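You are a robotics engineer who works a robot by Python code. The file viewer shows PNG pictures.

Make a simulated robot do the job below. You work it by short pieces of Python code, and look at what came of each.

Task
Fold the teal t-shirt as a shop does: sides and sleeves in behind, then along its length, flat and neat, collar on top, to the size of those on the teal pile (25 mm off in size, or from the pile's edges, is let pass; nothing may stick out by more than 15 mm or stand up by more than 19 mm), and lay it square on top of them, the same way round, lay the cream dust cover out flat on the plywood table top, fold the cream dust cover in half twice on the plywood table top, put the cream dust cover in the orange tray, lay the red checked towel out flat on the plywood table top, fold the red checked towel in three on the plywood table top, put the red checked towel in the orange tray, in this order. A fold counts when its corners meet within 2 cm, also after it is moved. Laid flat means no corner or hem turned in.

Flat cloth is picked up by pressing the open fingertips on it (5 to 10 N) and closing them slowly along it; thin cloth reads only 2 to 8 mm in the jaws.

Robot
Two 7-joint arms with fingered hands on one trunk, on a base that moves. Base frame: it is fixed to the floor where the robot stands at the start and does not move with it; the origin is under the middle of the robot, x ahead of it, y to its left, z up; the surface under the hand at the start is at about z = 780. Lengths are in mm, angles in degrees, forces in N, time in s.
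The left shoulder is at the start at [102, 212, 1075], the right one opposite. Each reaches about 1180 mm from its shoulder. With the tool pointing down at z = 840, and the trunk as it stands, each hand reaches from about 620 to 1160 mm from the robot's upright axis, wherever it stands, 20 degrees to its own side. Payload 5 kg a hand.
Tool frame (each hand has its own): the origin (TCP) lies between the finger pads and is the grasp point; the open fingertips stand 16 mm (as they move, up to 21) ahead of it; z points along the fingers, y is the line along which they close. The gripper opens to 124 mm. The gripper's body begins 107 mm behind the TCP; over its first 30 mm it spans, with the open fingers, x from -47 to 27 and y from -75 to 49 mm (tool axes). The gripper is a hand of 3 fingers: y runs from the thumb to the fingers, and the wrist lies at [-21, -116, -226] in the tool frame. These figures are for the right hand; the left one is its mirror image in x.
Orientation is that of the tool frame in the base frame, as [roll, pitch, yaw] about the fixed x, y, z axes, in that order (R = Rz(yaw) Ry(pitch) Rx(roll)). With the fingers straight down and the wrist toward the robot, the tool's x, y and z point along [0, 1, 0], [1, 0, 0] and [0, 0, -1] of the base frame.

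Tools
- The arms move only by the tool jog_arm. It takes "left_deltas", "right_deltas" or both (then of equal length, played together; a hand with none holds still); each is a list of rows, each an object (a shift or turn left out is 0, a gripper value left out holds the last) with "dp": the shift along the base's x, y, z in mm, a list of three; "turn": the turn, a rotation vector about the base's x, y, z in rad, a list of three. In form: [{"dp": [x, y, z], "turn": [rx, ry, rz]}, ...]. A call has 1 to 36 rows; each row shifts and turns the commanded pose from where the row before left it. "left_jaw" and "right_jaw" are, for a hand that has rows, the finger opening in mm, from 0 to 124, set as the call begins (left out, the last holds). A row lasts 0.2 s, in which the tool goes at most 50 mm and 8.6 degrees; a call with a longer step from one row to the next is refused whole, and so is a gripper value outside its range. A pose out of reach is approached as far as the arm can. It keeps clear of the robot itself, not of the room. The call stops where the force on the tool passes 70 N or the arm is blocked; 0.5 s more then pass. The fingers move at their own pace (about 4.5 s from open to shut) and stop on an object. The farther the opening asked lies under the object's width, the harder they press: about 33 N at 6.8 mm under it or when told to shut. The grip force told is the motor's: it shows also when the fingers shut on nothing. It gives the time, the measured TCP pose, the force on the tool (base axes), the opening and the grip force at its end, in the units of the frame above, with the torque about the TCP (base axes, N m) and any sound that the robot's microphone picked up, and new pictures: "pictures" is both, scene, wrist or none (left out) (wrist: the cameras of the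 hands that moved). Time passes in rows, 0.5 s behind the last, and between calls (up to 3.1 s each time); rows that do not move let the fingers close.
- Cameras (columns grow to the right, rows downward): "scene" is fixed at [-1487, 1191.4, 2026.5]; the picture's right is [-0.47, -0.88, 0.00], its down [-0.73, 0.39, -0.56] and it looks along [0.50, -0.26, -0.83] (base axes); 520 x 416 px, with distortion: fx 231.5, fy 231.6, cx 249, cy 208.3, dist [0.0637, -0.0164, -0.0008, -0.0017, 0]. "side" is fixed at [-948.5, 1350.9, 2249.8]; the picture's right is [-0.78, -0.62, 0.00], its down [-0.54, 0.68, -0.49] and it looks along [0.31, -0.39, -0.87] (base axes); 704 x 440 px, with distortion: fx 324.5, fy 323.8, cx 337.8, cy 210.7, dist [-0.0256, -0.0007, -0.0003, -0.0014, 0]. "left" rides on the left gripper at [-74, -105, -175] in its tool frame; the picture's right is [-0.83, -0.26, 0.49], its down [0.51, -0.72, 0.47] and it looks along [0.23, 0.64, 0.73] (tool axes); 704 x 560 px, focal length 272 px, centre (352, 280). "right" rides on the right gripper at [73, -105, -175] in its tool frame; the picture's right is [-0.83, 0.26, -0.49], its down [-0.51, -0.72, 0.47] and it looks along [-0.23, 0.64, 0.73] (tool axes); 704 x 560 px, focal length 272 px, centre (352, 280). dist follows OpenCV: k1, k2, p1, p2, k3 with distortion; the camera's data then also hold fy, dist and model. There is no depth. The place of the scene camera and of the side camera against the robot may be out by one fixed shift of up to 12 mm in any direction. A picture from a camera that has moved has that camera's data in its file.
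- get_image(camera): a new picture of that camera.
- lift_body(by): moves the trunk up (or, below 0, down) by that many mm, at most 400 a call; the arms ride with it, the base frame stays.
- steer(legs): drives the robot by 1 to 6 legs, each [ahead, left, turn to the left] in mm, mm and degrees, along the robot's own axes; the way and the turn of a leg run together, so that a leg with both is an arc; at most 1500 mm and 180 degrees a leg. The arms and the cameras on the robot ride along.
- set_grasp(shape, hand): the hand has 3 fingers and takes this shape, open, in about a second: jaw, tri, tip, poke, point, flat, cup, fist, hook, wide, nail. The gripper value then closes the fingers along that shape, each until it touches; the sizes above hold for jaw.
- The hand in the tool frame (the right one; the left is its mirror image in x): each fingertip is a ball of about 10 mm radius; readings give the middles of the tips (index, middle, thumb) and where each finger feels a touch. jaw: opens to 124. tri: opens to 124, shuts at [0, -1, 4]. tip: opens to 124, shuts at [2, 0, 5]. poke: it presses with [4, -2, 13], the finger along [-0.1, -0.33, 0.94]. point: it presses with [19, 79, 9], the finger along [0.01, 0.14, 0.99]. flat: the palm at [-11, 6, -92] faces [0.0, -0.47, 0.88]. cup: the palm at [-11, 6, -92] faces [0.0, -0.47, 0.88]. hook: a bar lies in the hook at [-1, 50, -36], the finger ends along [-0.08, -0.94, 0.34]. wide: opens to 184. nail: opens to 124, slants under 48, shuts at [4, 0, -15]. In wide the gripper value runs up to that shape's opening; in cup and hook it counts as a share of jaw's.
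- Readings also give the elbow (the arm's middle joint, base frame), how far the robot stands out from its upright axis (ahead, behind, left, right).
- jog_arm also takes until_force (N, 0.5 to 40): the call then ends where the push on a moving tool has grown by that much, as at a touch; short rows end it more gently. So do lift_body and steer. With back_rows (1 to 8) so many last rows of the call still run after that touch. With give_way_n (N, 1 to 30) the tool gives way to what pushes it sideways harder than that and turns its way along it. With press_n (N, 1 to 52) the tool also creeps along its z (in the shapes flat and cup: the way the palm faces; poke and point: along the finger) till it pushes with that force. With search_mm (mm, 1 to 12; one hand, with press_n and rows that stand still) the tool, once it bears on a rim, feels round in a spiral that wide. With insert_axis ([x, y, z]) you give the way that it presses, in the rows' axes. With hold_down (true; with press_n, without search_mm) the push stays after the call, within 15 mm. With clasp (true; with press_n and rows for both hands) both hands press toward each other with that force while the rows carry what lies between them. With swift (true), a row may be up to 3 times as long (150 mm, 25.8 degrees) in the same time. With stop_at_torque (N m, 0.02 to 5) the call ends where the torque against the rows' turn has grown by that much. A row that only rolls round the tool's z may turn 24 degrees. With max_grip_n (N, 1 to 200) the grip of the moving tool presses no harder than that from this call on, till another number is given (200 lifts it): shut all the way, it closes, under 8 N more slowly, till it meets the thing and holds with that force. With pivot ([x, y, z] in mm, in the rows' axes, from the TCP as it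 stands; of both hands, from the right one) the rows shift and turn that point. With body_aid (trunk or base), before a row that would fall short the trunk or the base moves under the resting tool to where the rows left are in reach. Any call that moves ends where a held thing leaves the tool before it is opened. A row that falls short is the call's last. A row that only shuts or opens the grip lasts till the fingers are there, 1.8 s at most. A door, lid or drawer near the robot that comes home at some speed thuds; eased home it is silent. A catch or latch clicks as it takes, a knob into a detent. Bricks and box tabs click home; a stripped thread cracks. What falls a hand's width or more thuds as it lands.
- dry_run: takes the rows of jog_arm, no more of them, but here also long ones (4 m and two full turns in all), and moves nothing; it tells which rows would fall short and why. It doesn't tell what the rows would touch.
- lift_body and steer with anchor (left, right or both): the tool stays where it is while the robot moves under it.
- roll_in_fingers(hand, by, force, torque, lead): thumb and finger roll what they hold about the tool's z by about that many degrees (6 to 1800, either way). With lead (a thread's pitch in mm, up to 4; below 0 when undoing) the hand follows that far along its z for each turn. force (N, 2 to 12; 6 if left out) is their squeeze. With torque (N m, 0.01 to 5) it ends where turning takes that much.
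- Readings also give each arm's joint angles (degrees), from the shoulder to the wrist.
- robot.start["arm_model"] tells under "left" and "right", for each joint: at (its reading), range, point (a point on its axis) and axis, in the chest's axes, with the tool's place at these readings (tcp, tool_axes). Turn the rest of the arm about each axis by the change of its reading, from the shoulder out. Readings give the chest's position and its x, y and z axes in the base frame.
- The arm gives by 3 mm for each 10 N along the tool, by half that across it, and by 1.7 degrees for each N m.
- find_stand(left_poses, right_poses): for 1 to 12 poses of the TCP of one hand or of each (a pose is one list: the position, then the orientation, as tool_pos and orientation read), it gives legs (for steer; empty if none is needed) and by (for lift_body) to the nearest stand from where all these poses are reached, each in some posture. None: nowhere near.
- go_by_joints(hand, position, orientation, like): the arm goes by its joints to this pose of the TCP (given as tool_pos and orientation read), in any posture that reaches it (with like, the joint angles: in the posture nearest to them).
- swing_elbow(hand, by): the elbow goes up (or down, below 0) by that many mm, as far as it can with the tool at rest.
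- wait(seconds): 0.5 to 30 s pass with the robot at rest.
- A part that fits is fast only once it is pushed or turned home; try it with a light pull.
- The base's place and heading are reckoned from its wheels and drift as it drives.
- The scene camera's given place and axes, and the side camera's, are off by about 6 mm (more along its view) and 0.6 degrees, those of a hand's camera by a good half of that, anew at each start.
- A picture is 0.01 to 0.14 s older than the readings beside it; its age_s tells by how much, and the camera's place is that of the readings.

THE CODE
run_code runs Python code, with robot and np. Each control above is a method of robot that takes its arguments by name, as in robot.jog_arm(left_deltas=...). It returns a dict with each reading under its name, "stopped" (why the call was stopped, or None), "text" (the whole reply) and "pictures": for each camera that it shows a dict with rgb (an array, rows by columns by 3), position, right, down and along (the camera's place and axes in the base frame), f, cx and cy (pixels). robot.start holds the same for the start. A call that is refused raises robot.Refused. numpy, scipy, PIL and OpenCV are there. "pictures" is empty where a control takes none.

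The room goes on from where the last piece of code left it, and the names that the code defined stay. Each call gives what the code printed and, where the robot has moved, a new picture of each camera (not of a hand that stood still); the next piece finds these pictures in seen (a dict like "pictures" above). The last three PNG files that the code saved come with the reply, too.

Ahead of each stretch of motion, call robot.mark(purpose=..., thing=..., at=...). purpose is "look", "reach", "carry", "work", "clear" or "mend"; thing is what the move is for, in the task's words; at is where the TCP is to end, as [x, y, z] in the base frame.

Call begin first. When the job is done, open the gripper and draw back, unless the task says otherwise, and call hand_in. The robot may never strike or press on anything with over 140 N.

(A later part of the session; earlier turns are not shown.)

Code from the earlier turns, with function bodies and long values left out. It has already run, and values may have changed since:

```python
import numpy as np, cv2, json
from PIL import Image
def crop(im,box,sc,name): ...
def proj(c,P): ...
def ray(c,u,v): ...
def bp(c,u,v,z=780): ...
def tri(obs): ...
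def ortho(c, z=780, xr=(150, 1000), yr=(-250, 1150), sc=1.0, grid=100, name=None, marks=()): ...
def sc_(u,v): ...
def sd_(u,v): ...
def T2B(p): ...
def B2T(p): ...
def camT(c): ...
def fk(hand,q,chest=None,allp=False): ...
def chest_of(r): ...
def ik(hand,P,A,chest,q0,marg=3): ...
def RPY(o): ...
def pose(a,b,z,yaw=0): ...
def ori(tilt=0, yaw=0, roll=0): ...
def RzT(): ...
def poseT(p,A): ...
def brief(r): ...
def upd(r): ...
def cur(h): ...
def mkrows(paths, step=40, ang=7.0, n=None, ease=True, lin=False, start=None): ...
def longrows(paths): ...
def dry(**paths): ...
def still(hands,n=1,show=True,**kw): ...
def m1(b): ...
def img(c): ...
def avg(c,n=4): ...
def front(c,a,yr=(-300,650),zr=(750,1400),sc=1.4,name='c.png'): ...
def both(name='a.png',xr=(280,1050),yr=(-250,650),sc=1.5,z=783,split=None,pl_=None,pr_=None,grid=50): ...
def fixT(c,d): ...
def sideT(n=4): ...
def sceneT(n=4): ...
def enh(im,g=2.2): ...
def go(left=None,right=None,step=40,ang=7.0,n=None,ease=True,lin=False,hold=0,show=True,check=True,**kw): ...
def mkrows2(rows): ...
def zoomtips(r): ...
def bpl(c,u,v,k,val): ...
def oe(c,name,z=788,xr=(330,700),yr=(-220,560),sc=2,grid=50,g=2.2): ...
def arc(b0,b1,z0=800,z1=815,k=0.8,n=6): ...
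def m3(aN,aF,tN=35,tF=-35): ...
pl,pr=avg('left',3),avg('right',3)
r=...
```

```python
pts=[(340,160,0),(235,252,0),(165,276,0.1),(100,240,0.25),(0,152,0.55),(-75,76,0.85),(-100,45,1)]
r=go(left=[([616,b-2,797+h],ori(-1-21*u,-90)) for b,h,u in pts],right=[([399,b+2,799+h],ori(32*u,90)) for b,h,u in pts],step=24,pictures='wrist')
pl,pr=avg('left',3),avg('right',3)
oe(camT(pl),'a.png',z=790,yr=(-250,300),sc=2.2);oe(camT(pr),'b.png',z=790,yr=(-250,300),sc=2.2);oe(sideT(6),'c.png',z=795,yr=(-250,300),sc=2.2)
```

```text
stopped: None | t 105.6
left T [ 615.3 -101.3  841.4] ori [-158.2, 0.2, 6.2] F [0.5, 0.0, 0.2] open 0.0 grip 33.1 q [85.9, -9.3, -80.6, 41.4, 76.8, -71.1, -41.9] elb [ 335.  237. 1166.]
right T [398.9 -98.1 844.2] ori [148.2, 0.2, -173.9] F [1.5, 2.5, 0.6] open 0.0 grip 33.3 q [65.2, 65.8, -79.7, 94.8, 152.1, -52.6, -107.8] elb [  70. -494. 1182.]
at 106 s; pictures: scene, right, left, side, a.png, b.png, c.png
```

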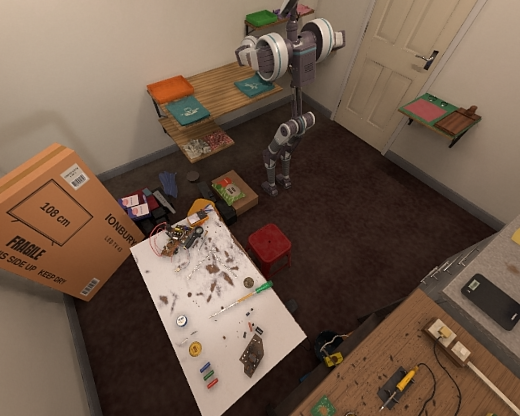

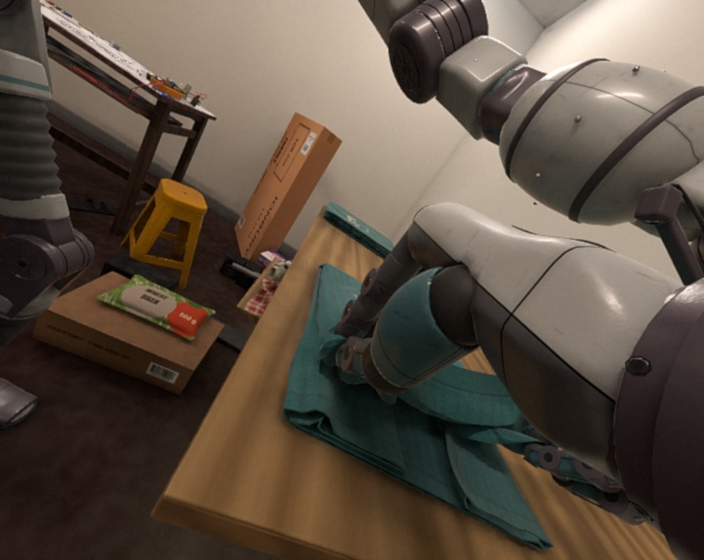

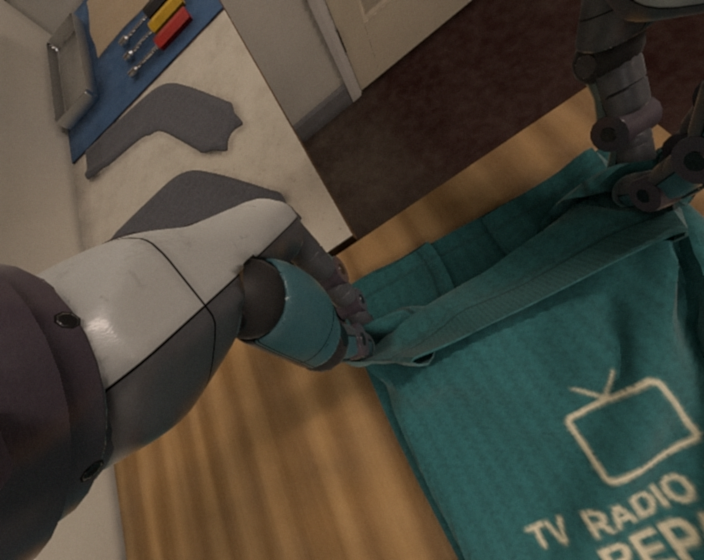

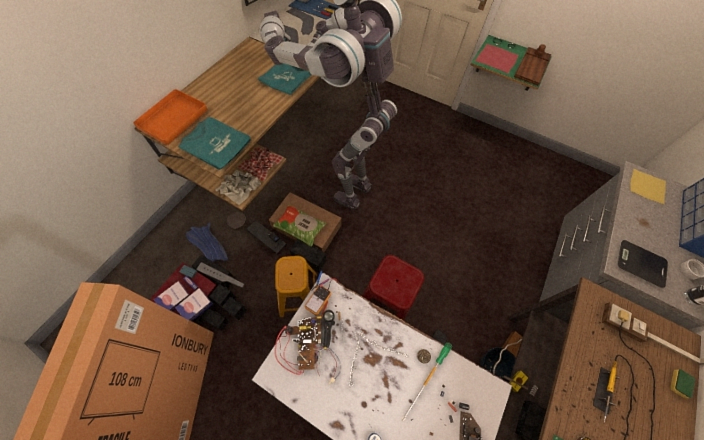

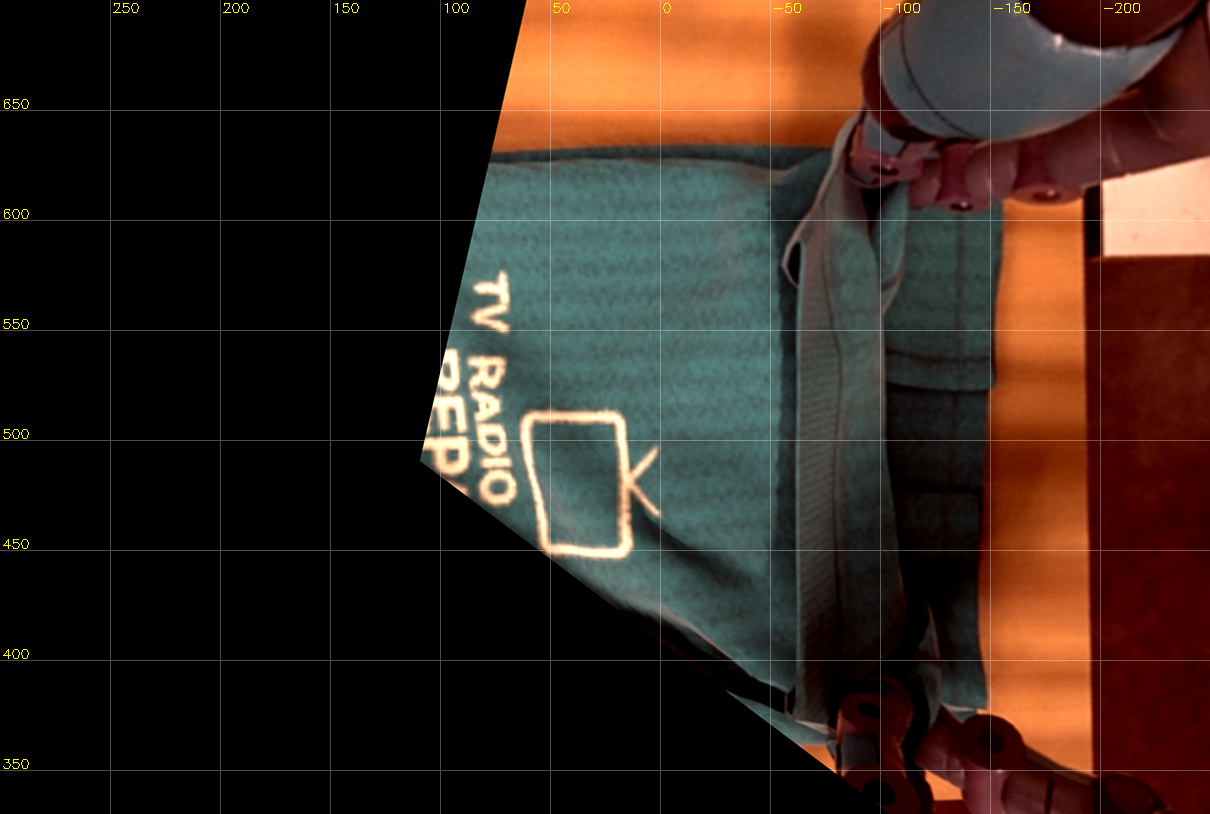

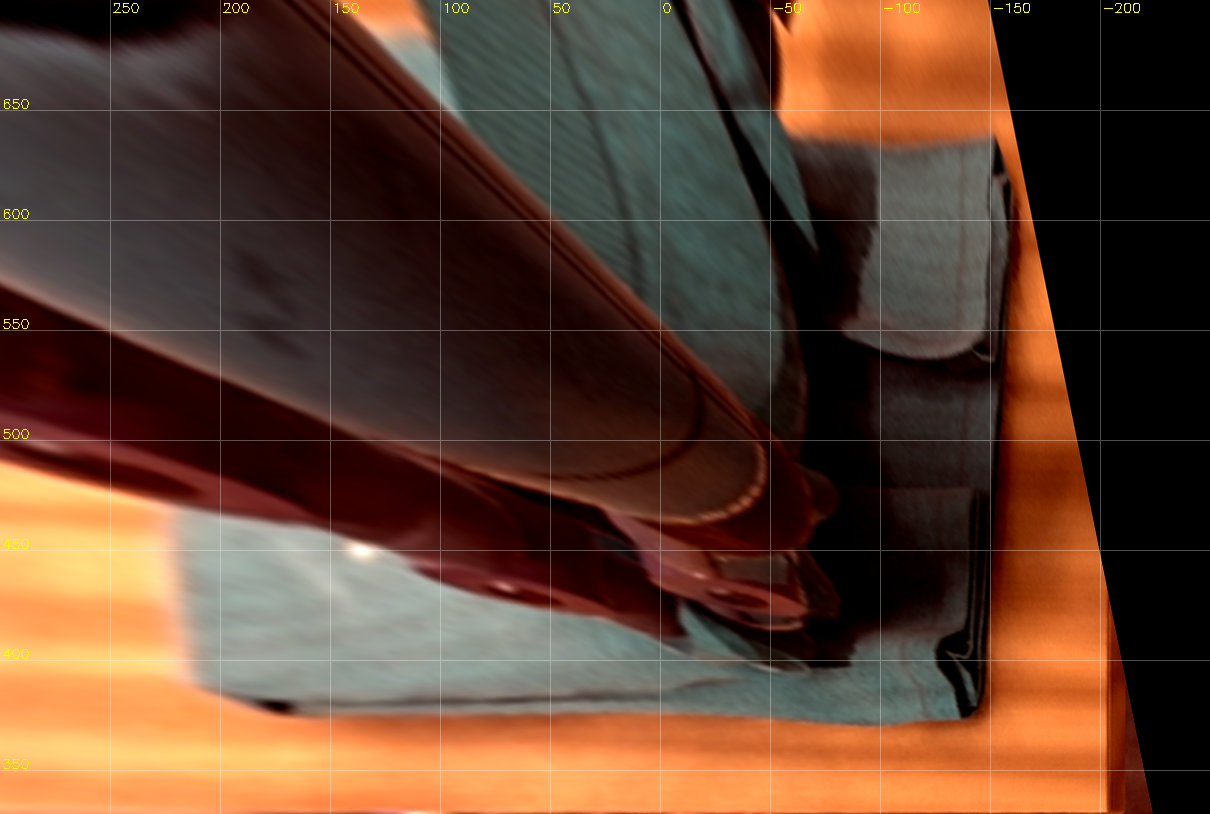

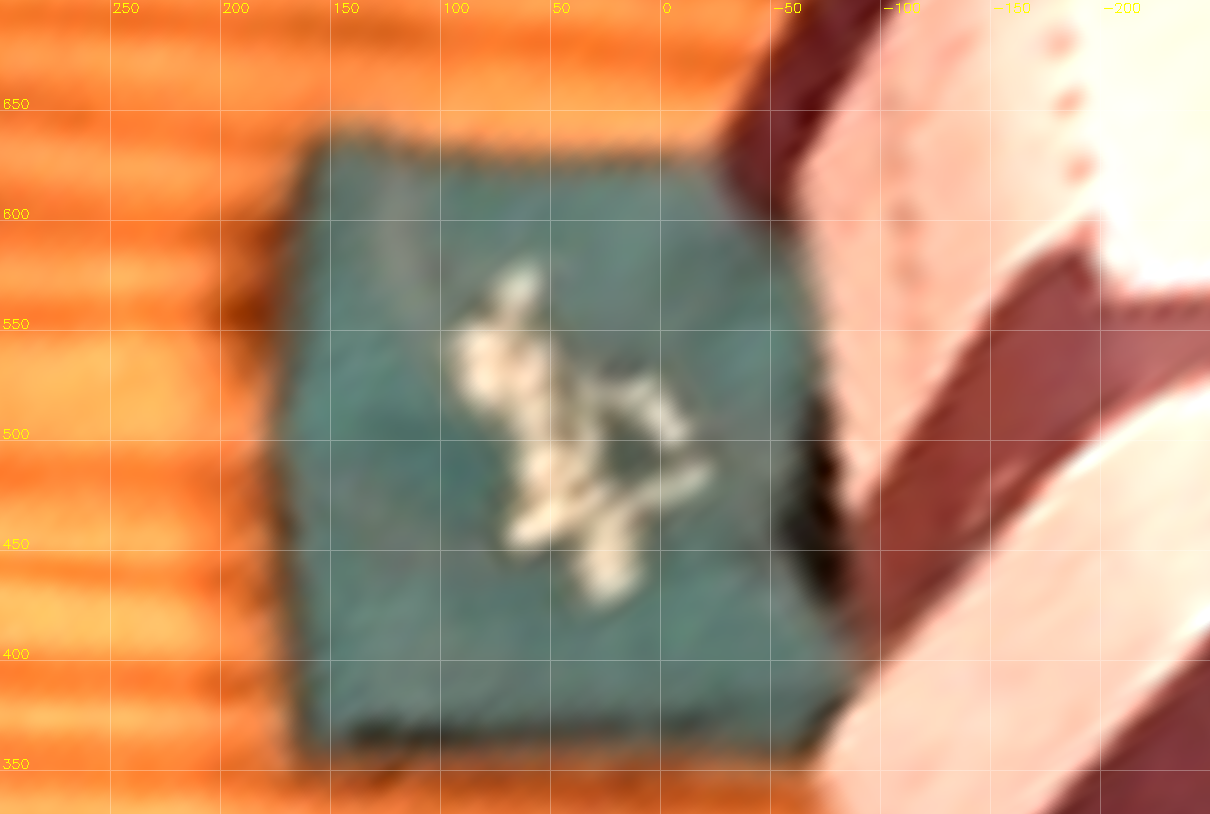

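```python
r=go(left=[([616,-112,826],ori(-23,-90)),([616,-115,815],ori(-23,-90))],right=[([398,-108,830],ori(34,90)),([398,-111,819],ori(34,90))],step=8,pictures='wrist')
pl,pr=avg('left',3),avg('right',3)
oe(camT(pl),'a.png',z=795,yr=(-250,300),sc=2.2);oe(sideT(6),'c.png',z=795,yr=(-250,300),sc=2.2)
Image.fromarray(enh(cv2.resize(pr['rgb'][230:560,250:600],None,fx=3.2,fy=3.2,interpolation=cv2.INTER_CUBIC),1.8)).save('b.png')
```

```text
stopped: None | t 108.1
left T [ 616.1 -115.6  814.5] ori [-157.1, 0.1, 6.2] F [-0.3, 0.4, 0.4] open 0.0 grip 32.8 q [86.2, -13.9, -85.0, 32.7, 80.6, -68.1, -45.1] elb [ 325.  201. 1169.]
right T [ 397.5 -111.1  818.8] ori [145.8, -0.2, -173.8] F [1.5, 2.8, 1.8] open 0.0 grip 33.1 q [53.7, 63.2, -66.8, 90.1, 149.0, -58.0, -108.2] elb [  54. -485. 1141.]
at 108 s; pictures: scene, right, left, side, a.png, c.png, b.png
```

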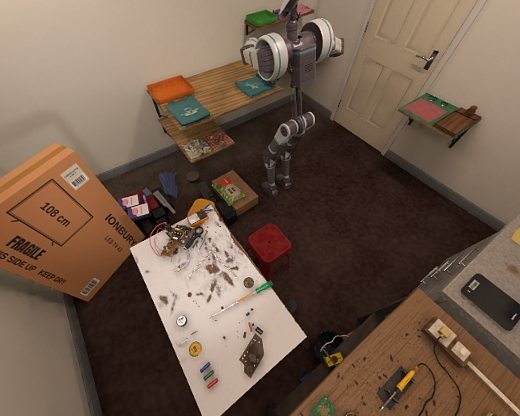

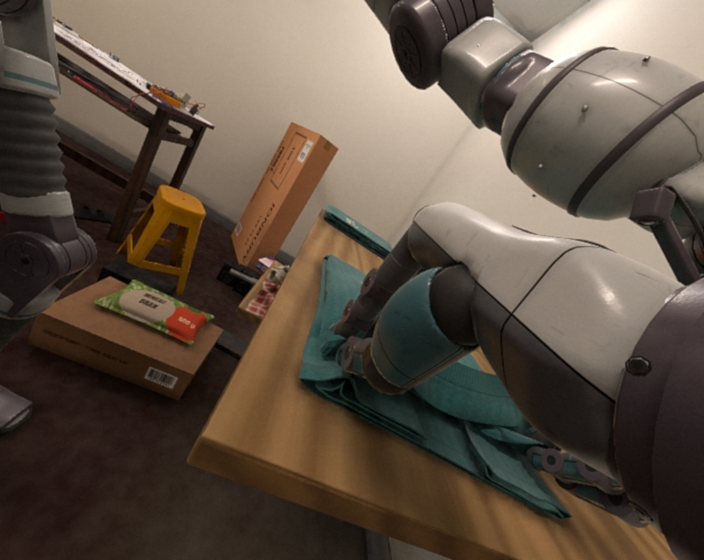

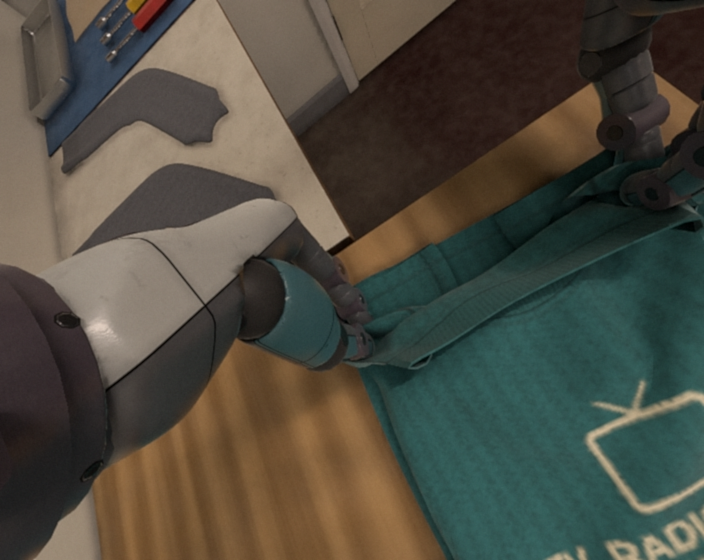

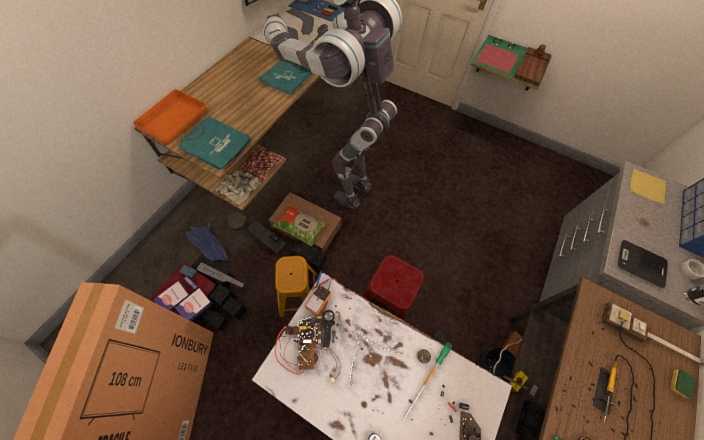

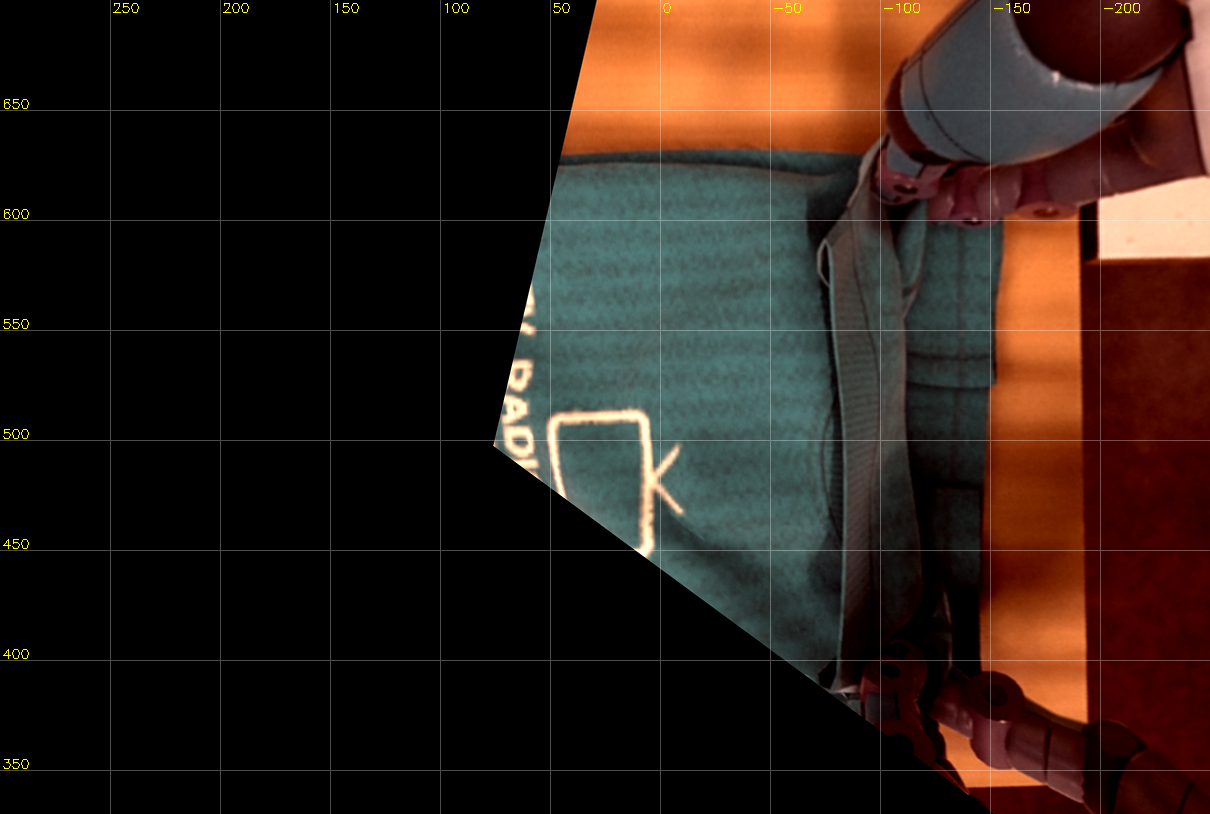

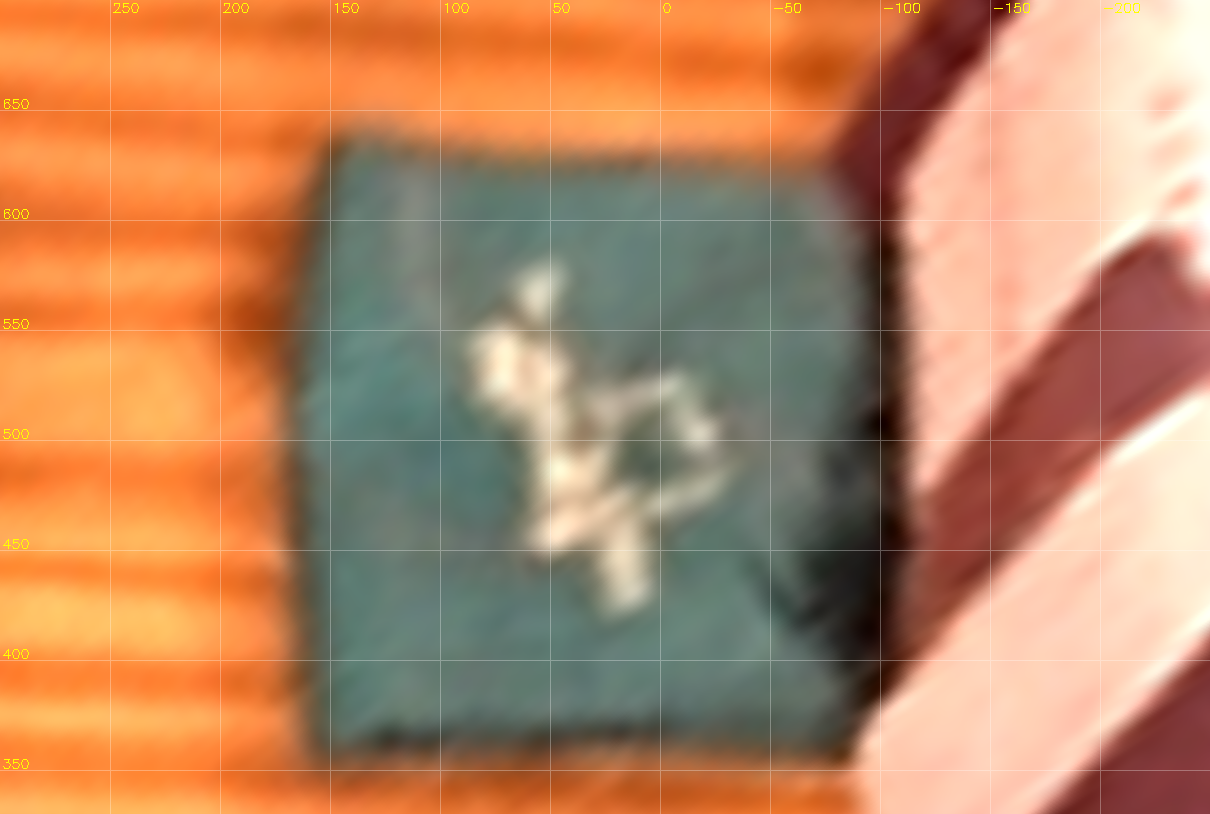

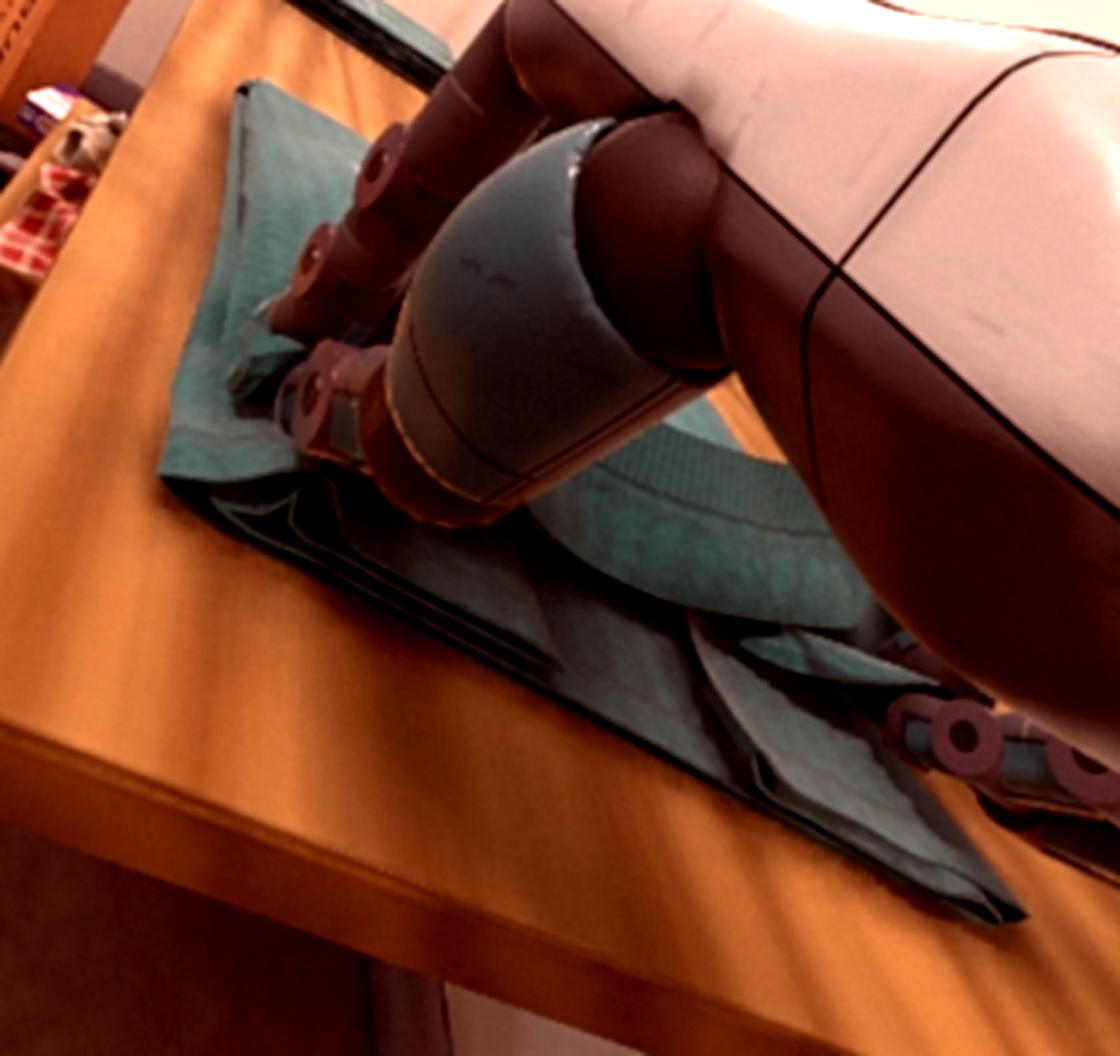

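```python
robot.mark(purpose='clear',thing='teal t-shirt',at=list(T2B([616,-100,900])))
r=go(left=[([616,-116,819],ori(-23,-90))],right=[([398,-113,824],ori(34,90))],n=2,hold=3,left_jaw=28,right_jaw=28,show=False)
r=go(left=[([616,-126,845],ori(-18,-90)),([610,-40,915],ori(0,-85))],right=[([398,-130,850],ori(28,90)),([400,-170,905],ori(5,45))],step=30,pictures='wrist')
pl,pr=avg('left',3),avg('right',3)
oe(camT(pl),'a.png',z=800,yr=(-250,300),sc=2.2);oe(camT(pr),'b.png',z=800,yr=(-250,300),sc=2.2);oe(sideT(6),'c.png',z=800,yr=(-250,300),sc=2.2)
```

```text
stopped: None | t 112.7
left T [610.  -39.3 915.3] ori [180.0, 0.3, 11.5] F [0.5, 0.1, 0.5] open 29.1 grip 0.0 q [85.1, 12.7, -76.7, 70.1, 87.6, -58.5, -35.7] elb [ 341.  421. 1156.]
right T [ 399.9 -170.2  904.9] ori [175.0, 0.2, 141.5] F [0.3, 0.1, -0.3] open 28.5 grip 0.1 q [69.2, 80.6, -77.1, 121.4, 74.3, -30.3, -4.4] elb [  -9. -539. 1265.]
at 113 s; pictures: scene, right, left, side, a.png, b.png, c.png
```

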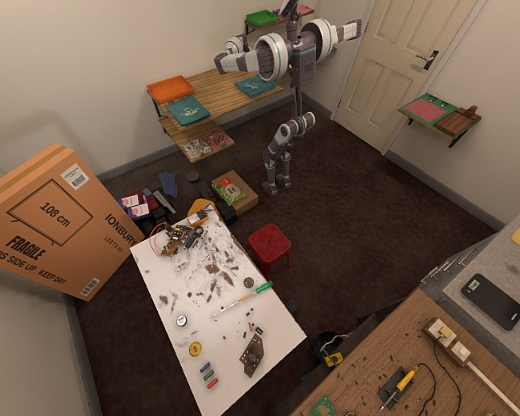

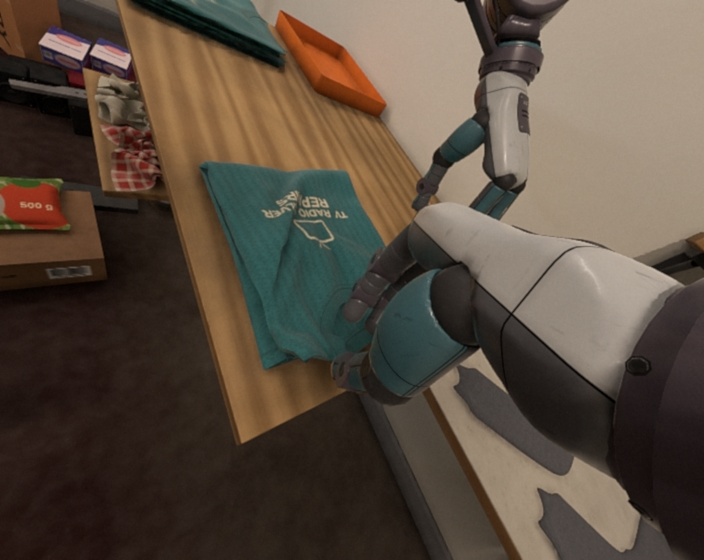

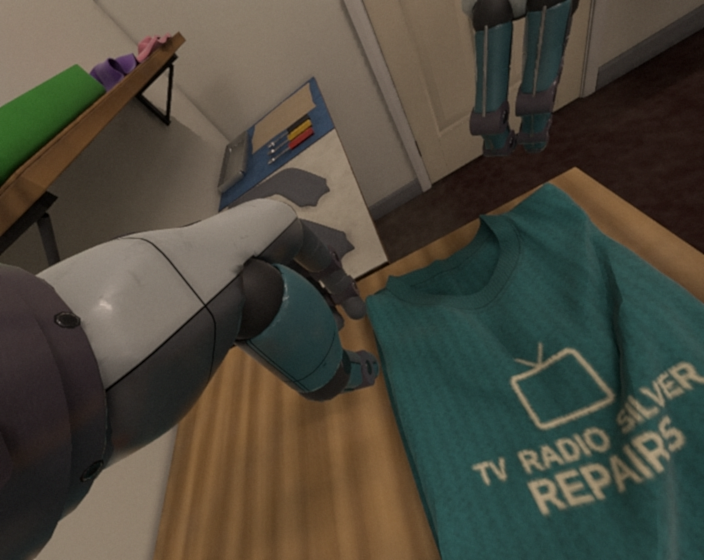

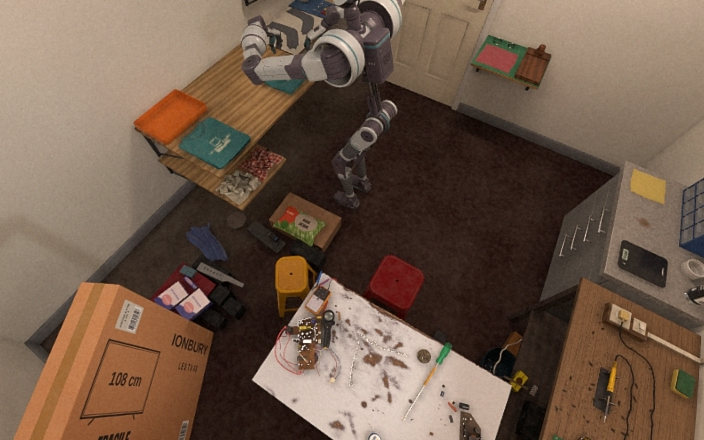

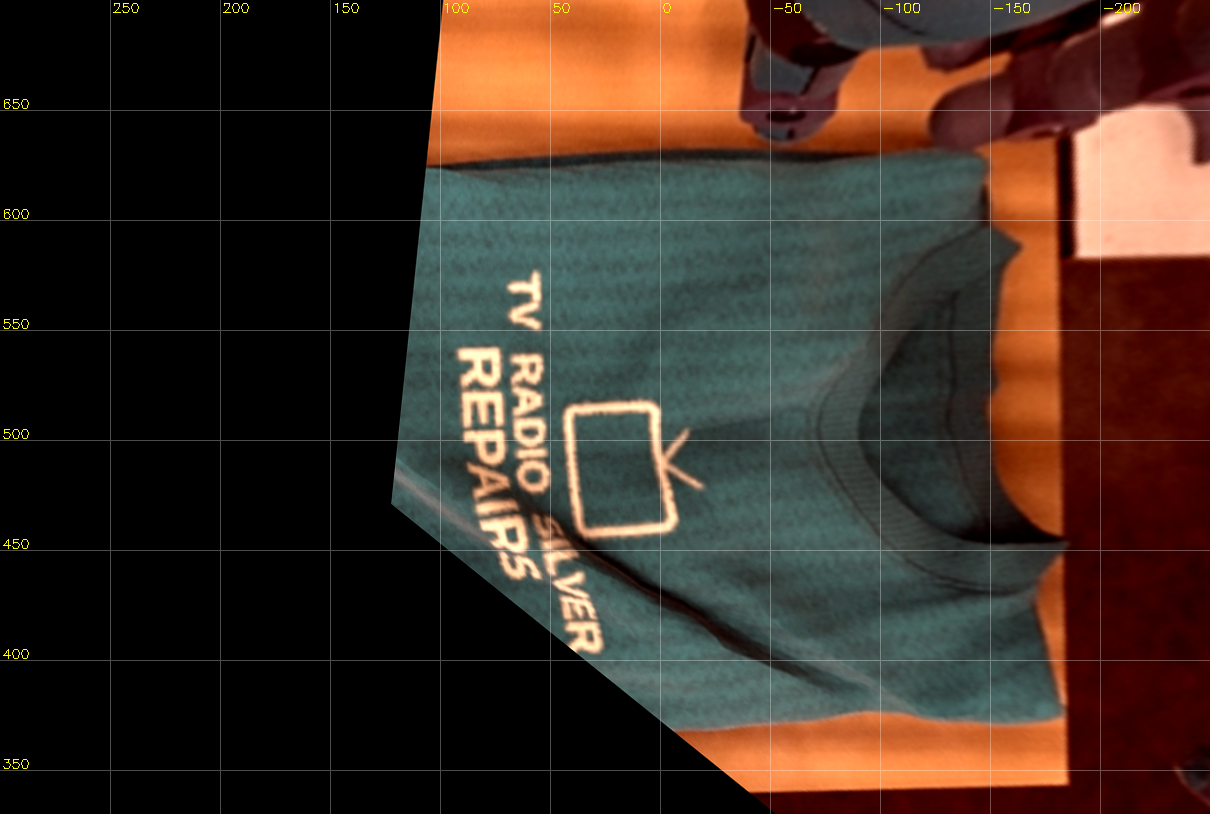

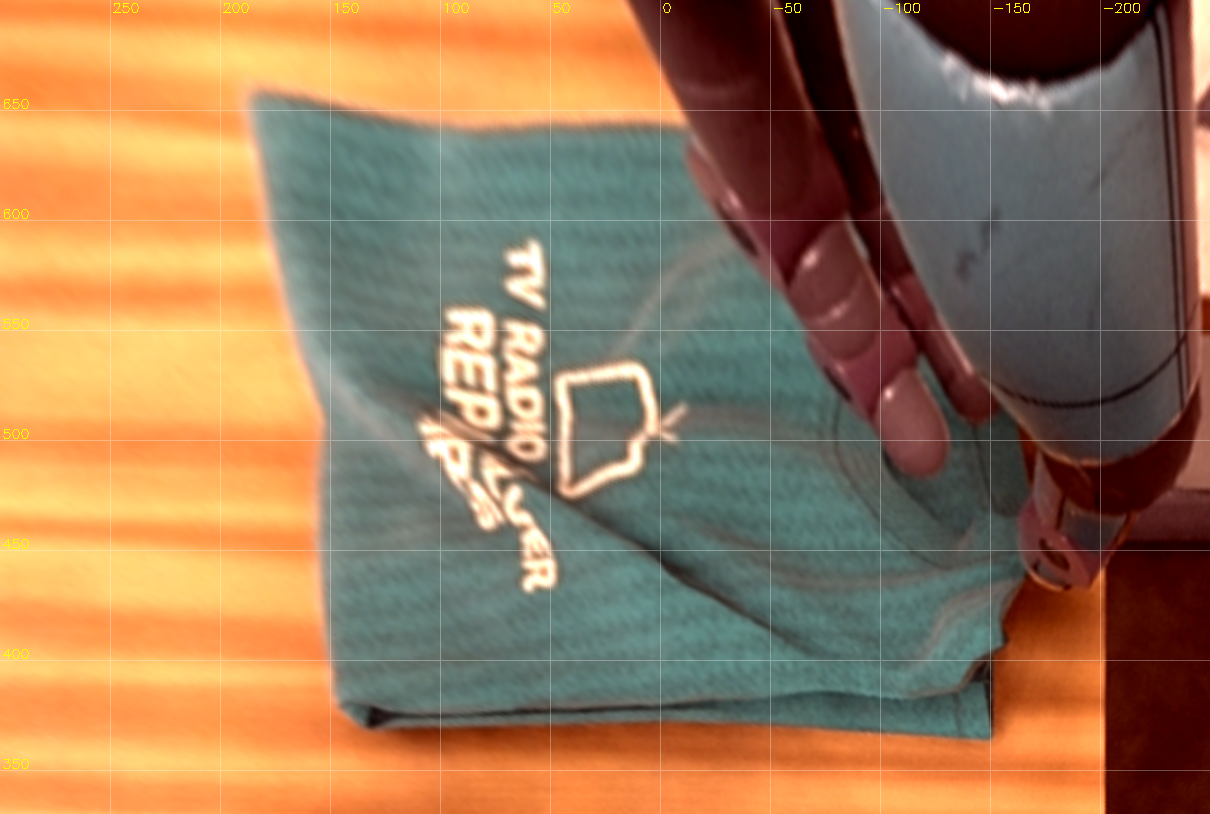

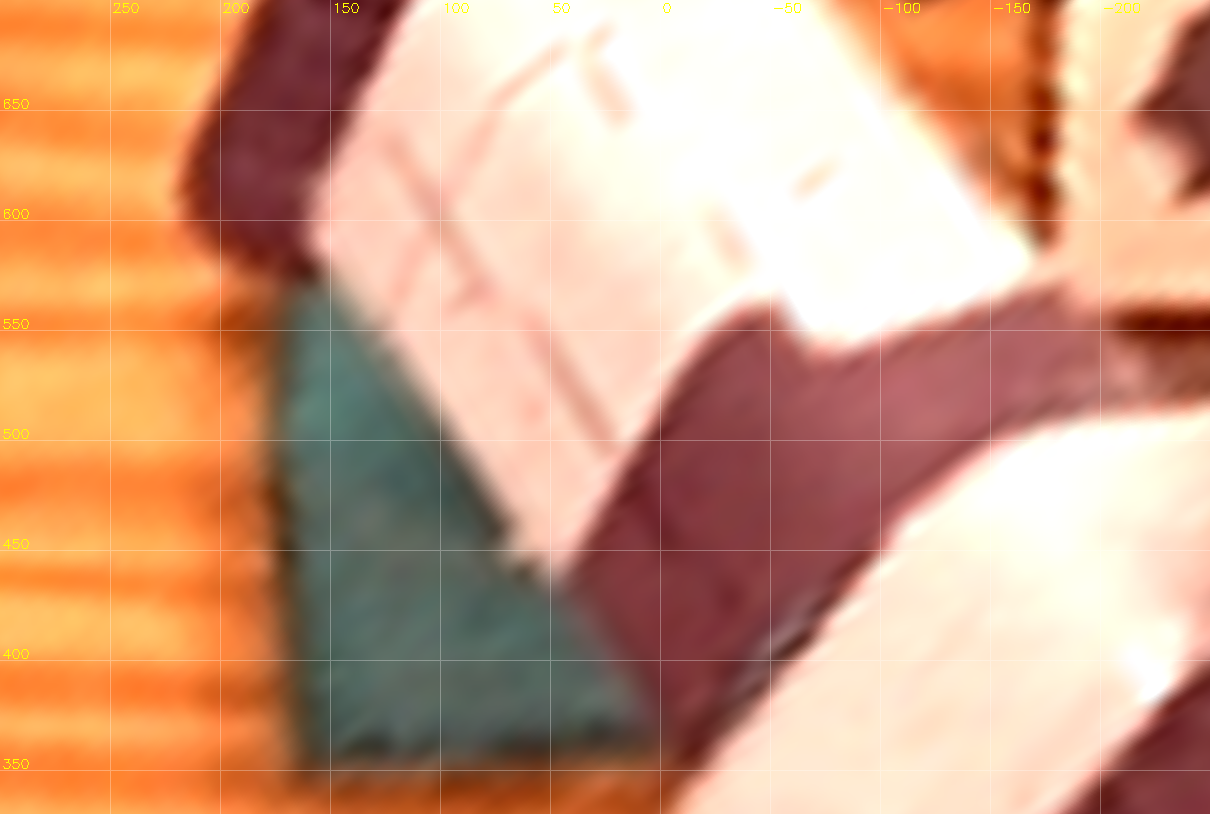

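```python
Image.fromarray(enh(cv2.resize(pr['rgb'][140:400,170:420],None,fx=4.5,fy=4.5,interpolation=cv2.INTER_CUBIC),2.0)).save('a.png')
Image.fromarray(enh(cv2.resize(pl['rgb'][160:560,340:704],None,fx=3,fy=3,interpolation=cv2.INTER_CUBIC),2.2)).save('b.png')
from scipy.ndimage import gaussian_filter
def sweep(c1,c2,xr,yr,zs,off=(0,0,0),win=7,sc=1.0):
    c2=dict(c2); c2['position']=c2['position']+np.array(off,float); cost=[]
    for z in zs:
        I=[]
        for c in(c1,c2):
            g=ortho(c,z=z,xr=xr,yr=yr,sc=sc,grid=0).astype(float); v=g.sum(2)>0; g=np.log(g.mean(2)+8)
            g=gaussian_filter(g,0.8)-gaussian_filter(g,4); I.append(g*v)
        n=gaussian_filter(I[0]*I[1],win)/np.sqrt(gaussian_filter(I[0]**2,win)*gaussian_filter(I[1]**2,win)+1e-12)
        cost.append(n)
    return np.array(cost)
zs=np.arange(776,840,1.5); best=[]
for da in(-12,-9,-6,-3,0):
    for db in(-3,0,3,6):
        cst=sweep(camT(pl),camT(pr),(400,600),(-20,110),zs[::2],(da,db,0))
        best.append((cst.max(0).mean(),da,db))
print(sorted(best)[::-1][:5])
_,da,db=max(best)
cst=sweep(camT(pl),camT(pr),(340,680),(-200,200),zs,(da,db,0))
Z=zs[cst.argmax(0)];Q=cst.max(0)
print('b:',list(range(120,-190,-20)))
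for a in range(650,350,-20):
    print(a,' '.join(('%3d'%(Z[680-a,200-b]-780) if Q[680-a,200-b]>0.5 else '  .') for b in range(120,-190,-20)))
```

```text
[(np.float64(0.5168015024266681), -12, 0), (np.float64(0.5093170578804115), -9, 3), (np.float64(0.5006324287094164), -6, 6), (np.float64(0.4446678220960236), -6, 3), (np.float64(0.44413446666839207), -3, 6)]
b: [120, 100, 80, 60, 40, 20, 0, -20, -40, -60, -80, -100, -120, -140, -160, -180]
650   .   .   .   .   .   .   .   .   .   .   .   .   .   .   .   .
630   .   .  23  23  21  21   .   .   .   .   .   .   .   .   .   .
610   .   .   .  59  54  53   .   .   .   .   .   .   .   .   .   .
590   .   .  23  21  50  50  21   .   .   .   .   .   .   .   .   .
570   .   .  21  20  18  18   .   .   .   .   .   .   .   .   .   .
550   .   .  24  20  18   .  29  50   .   .   .   .   .   .   .   .
530   .   .  24  21  21  24  24   .   .   .   .   .   .   .   .   .
510   .   .  26  23  23  23  23  21  20   .   .   .   .   .   .   .
490   .   .   .  21  23   .   .   .   .   .   .   .   .   .   .   .
470   .   .  42  23  26   .  35   .   .   .   .   .   .   .   .   .
450   .   .   .   .   .   .  33  30   .   .   .   .   .   .   .   .
430   .   .   .   .   .  32  32  26  29   .   .   .   .  23   .   .
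410   .   .   .   .   .   .   .  29  27  26   .   .   .  42   .   .
390   .   .   .   .   .   .   .   .  27  21  21   .   .   .  50   .
370   .   .   .   .   .   .   .   .   .  24  50  48  47   .   .   .
at 113 s; pictures: a.png, b.png
```

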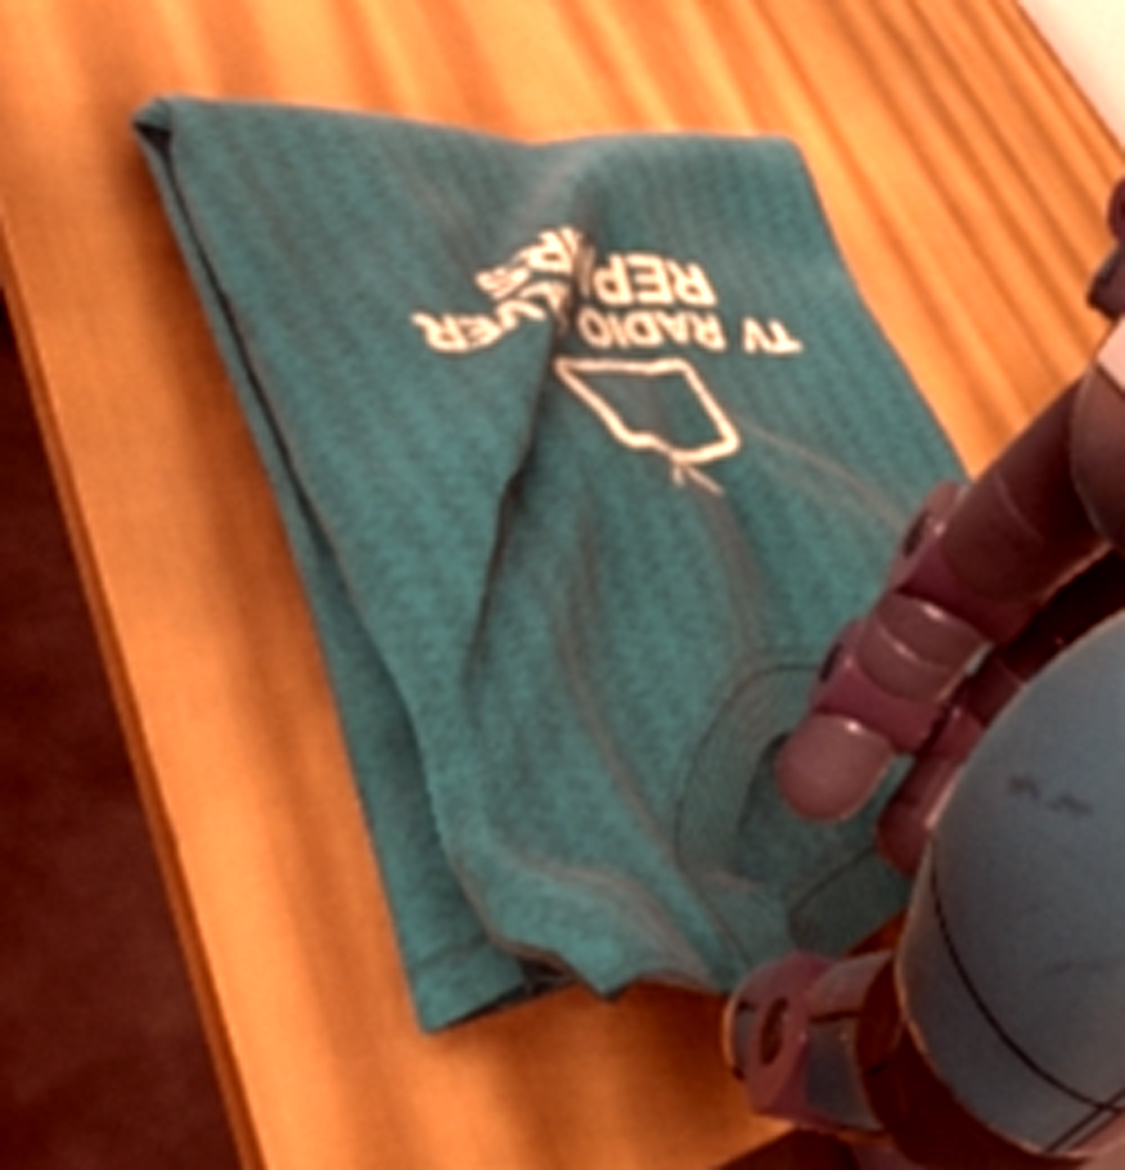

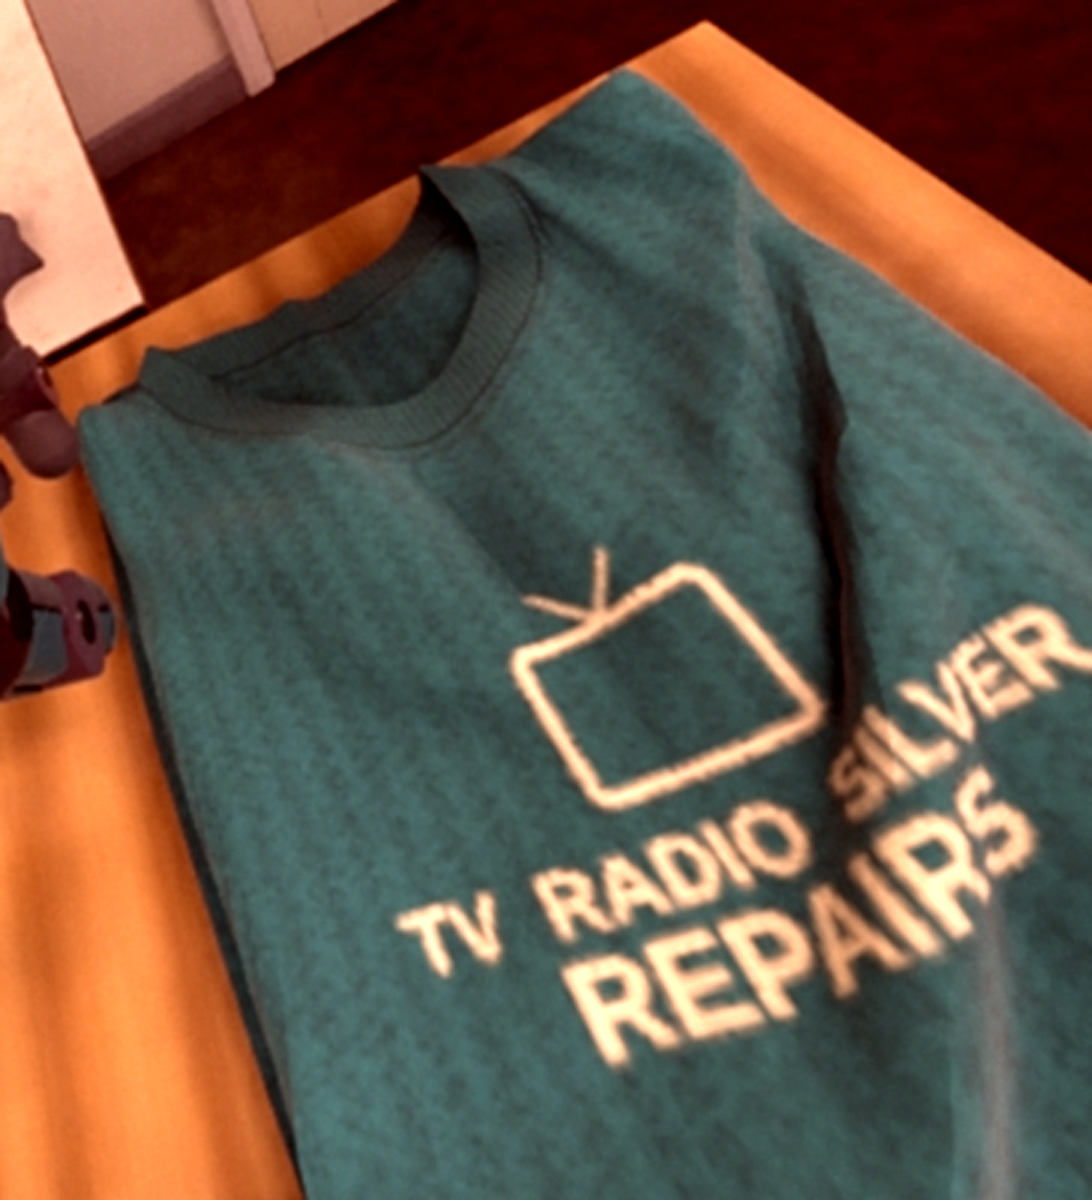

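```python
robot.mark(purpose='mend',thing='teal t-shirt',at=list(T2B([405,52,817])))
r=go(right=[([470,-20,865],ori(0,58)),([484,7,825],ori(0,60)),([482,8,817],ori(0,60))],step=30,right_jaw=80,hold=2,pictures='wrist')
r=go(right=[([438,33,817],ori(0,60))],step=7,ease=False,pictures='wrist')
pl,pr=avg('left',3),avg('right',3)
oe(camT(pl),'a.png',z=803,yr=(-250,300),sc=2.2);oe(camT(pr),'b.png',z=803,yr=(-250,300),sc=2.2)
```

```text
stopped: None | t 115.3
left T [610.3 -40.2 914.9] ori [180.0, 0.3, 11.4] F [0.1, 0.5, 0.9] open 29.1 grip 0.0 q [84.8, 12.5, -76.7, 69.7, 87.7, -58.4, -35.9] elb [ 341.  419. 1157.]
right T [482.3   8.4 816.3] ori [-179.8, -0.2, 156.3] F [-0.2, 0.0, 0.0] open 76.2 grip 0.0 q [74.3, 52.2, -83.2, 104.9, 71.0, -40.1, -8.8] elb [ 169. -429. 1159.]
stopped: None | t 117.4
left T [610.  -40.2 914.9] ori [180.0, 0.3, 11.5] F [0.0, 0.2, 0.7] open 29.1 grip 0.1 q [84.8, 12.5, -76.7, 69.7, 87.7, -58.4, -35.9] elb [ 341.  419. 1156.]
right T [437.8  32.8 817.2] ori [-179.8, -0.2, 156.3] F [0.6, -0.3, -0.1] open 78.6 grip 0.1 q [71.7, 52.9, -82.8, 111.5, 62.4, -41.5, 0.0] elb [ 157. -433. 1149.]
at 119 s; pictures: scene, right, side, a.png, b.png
```

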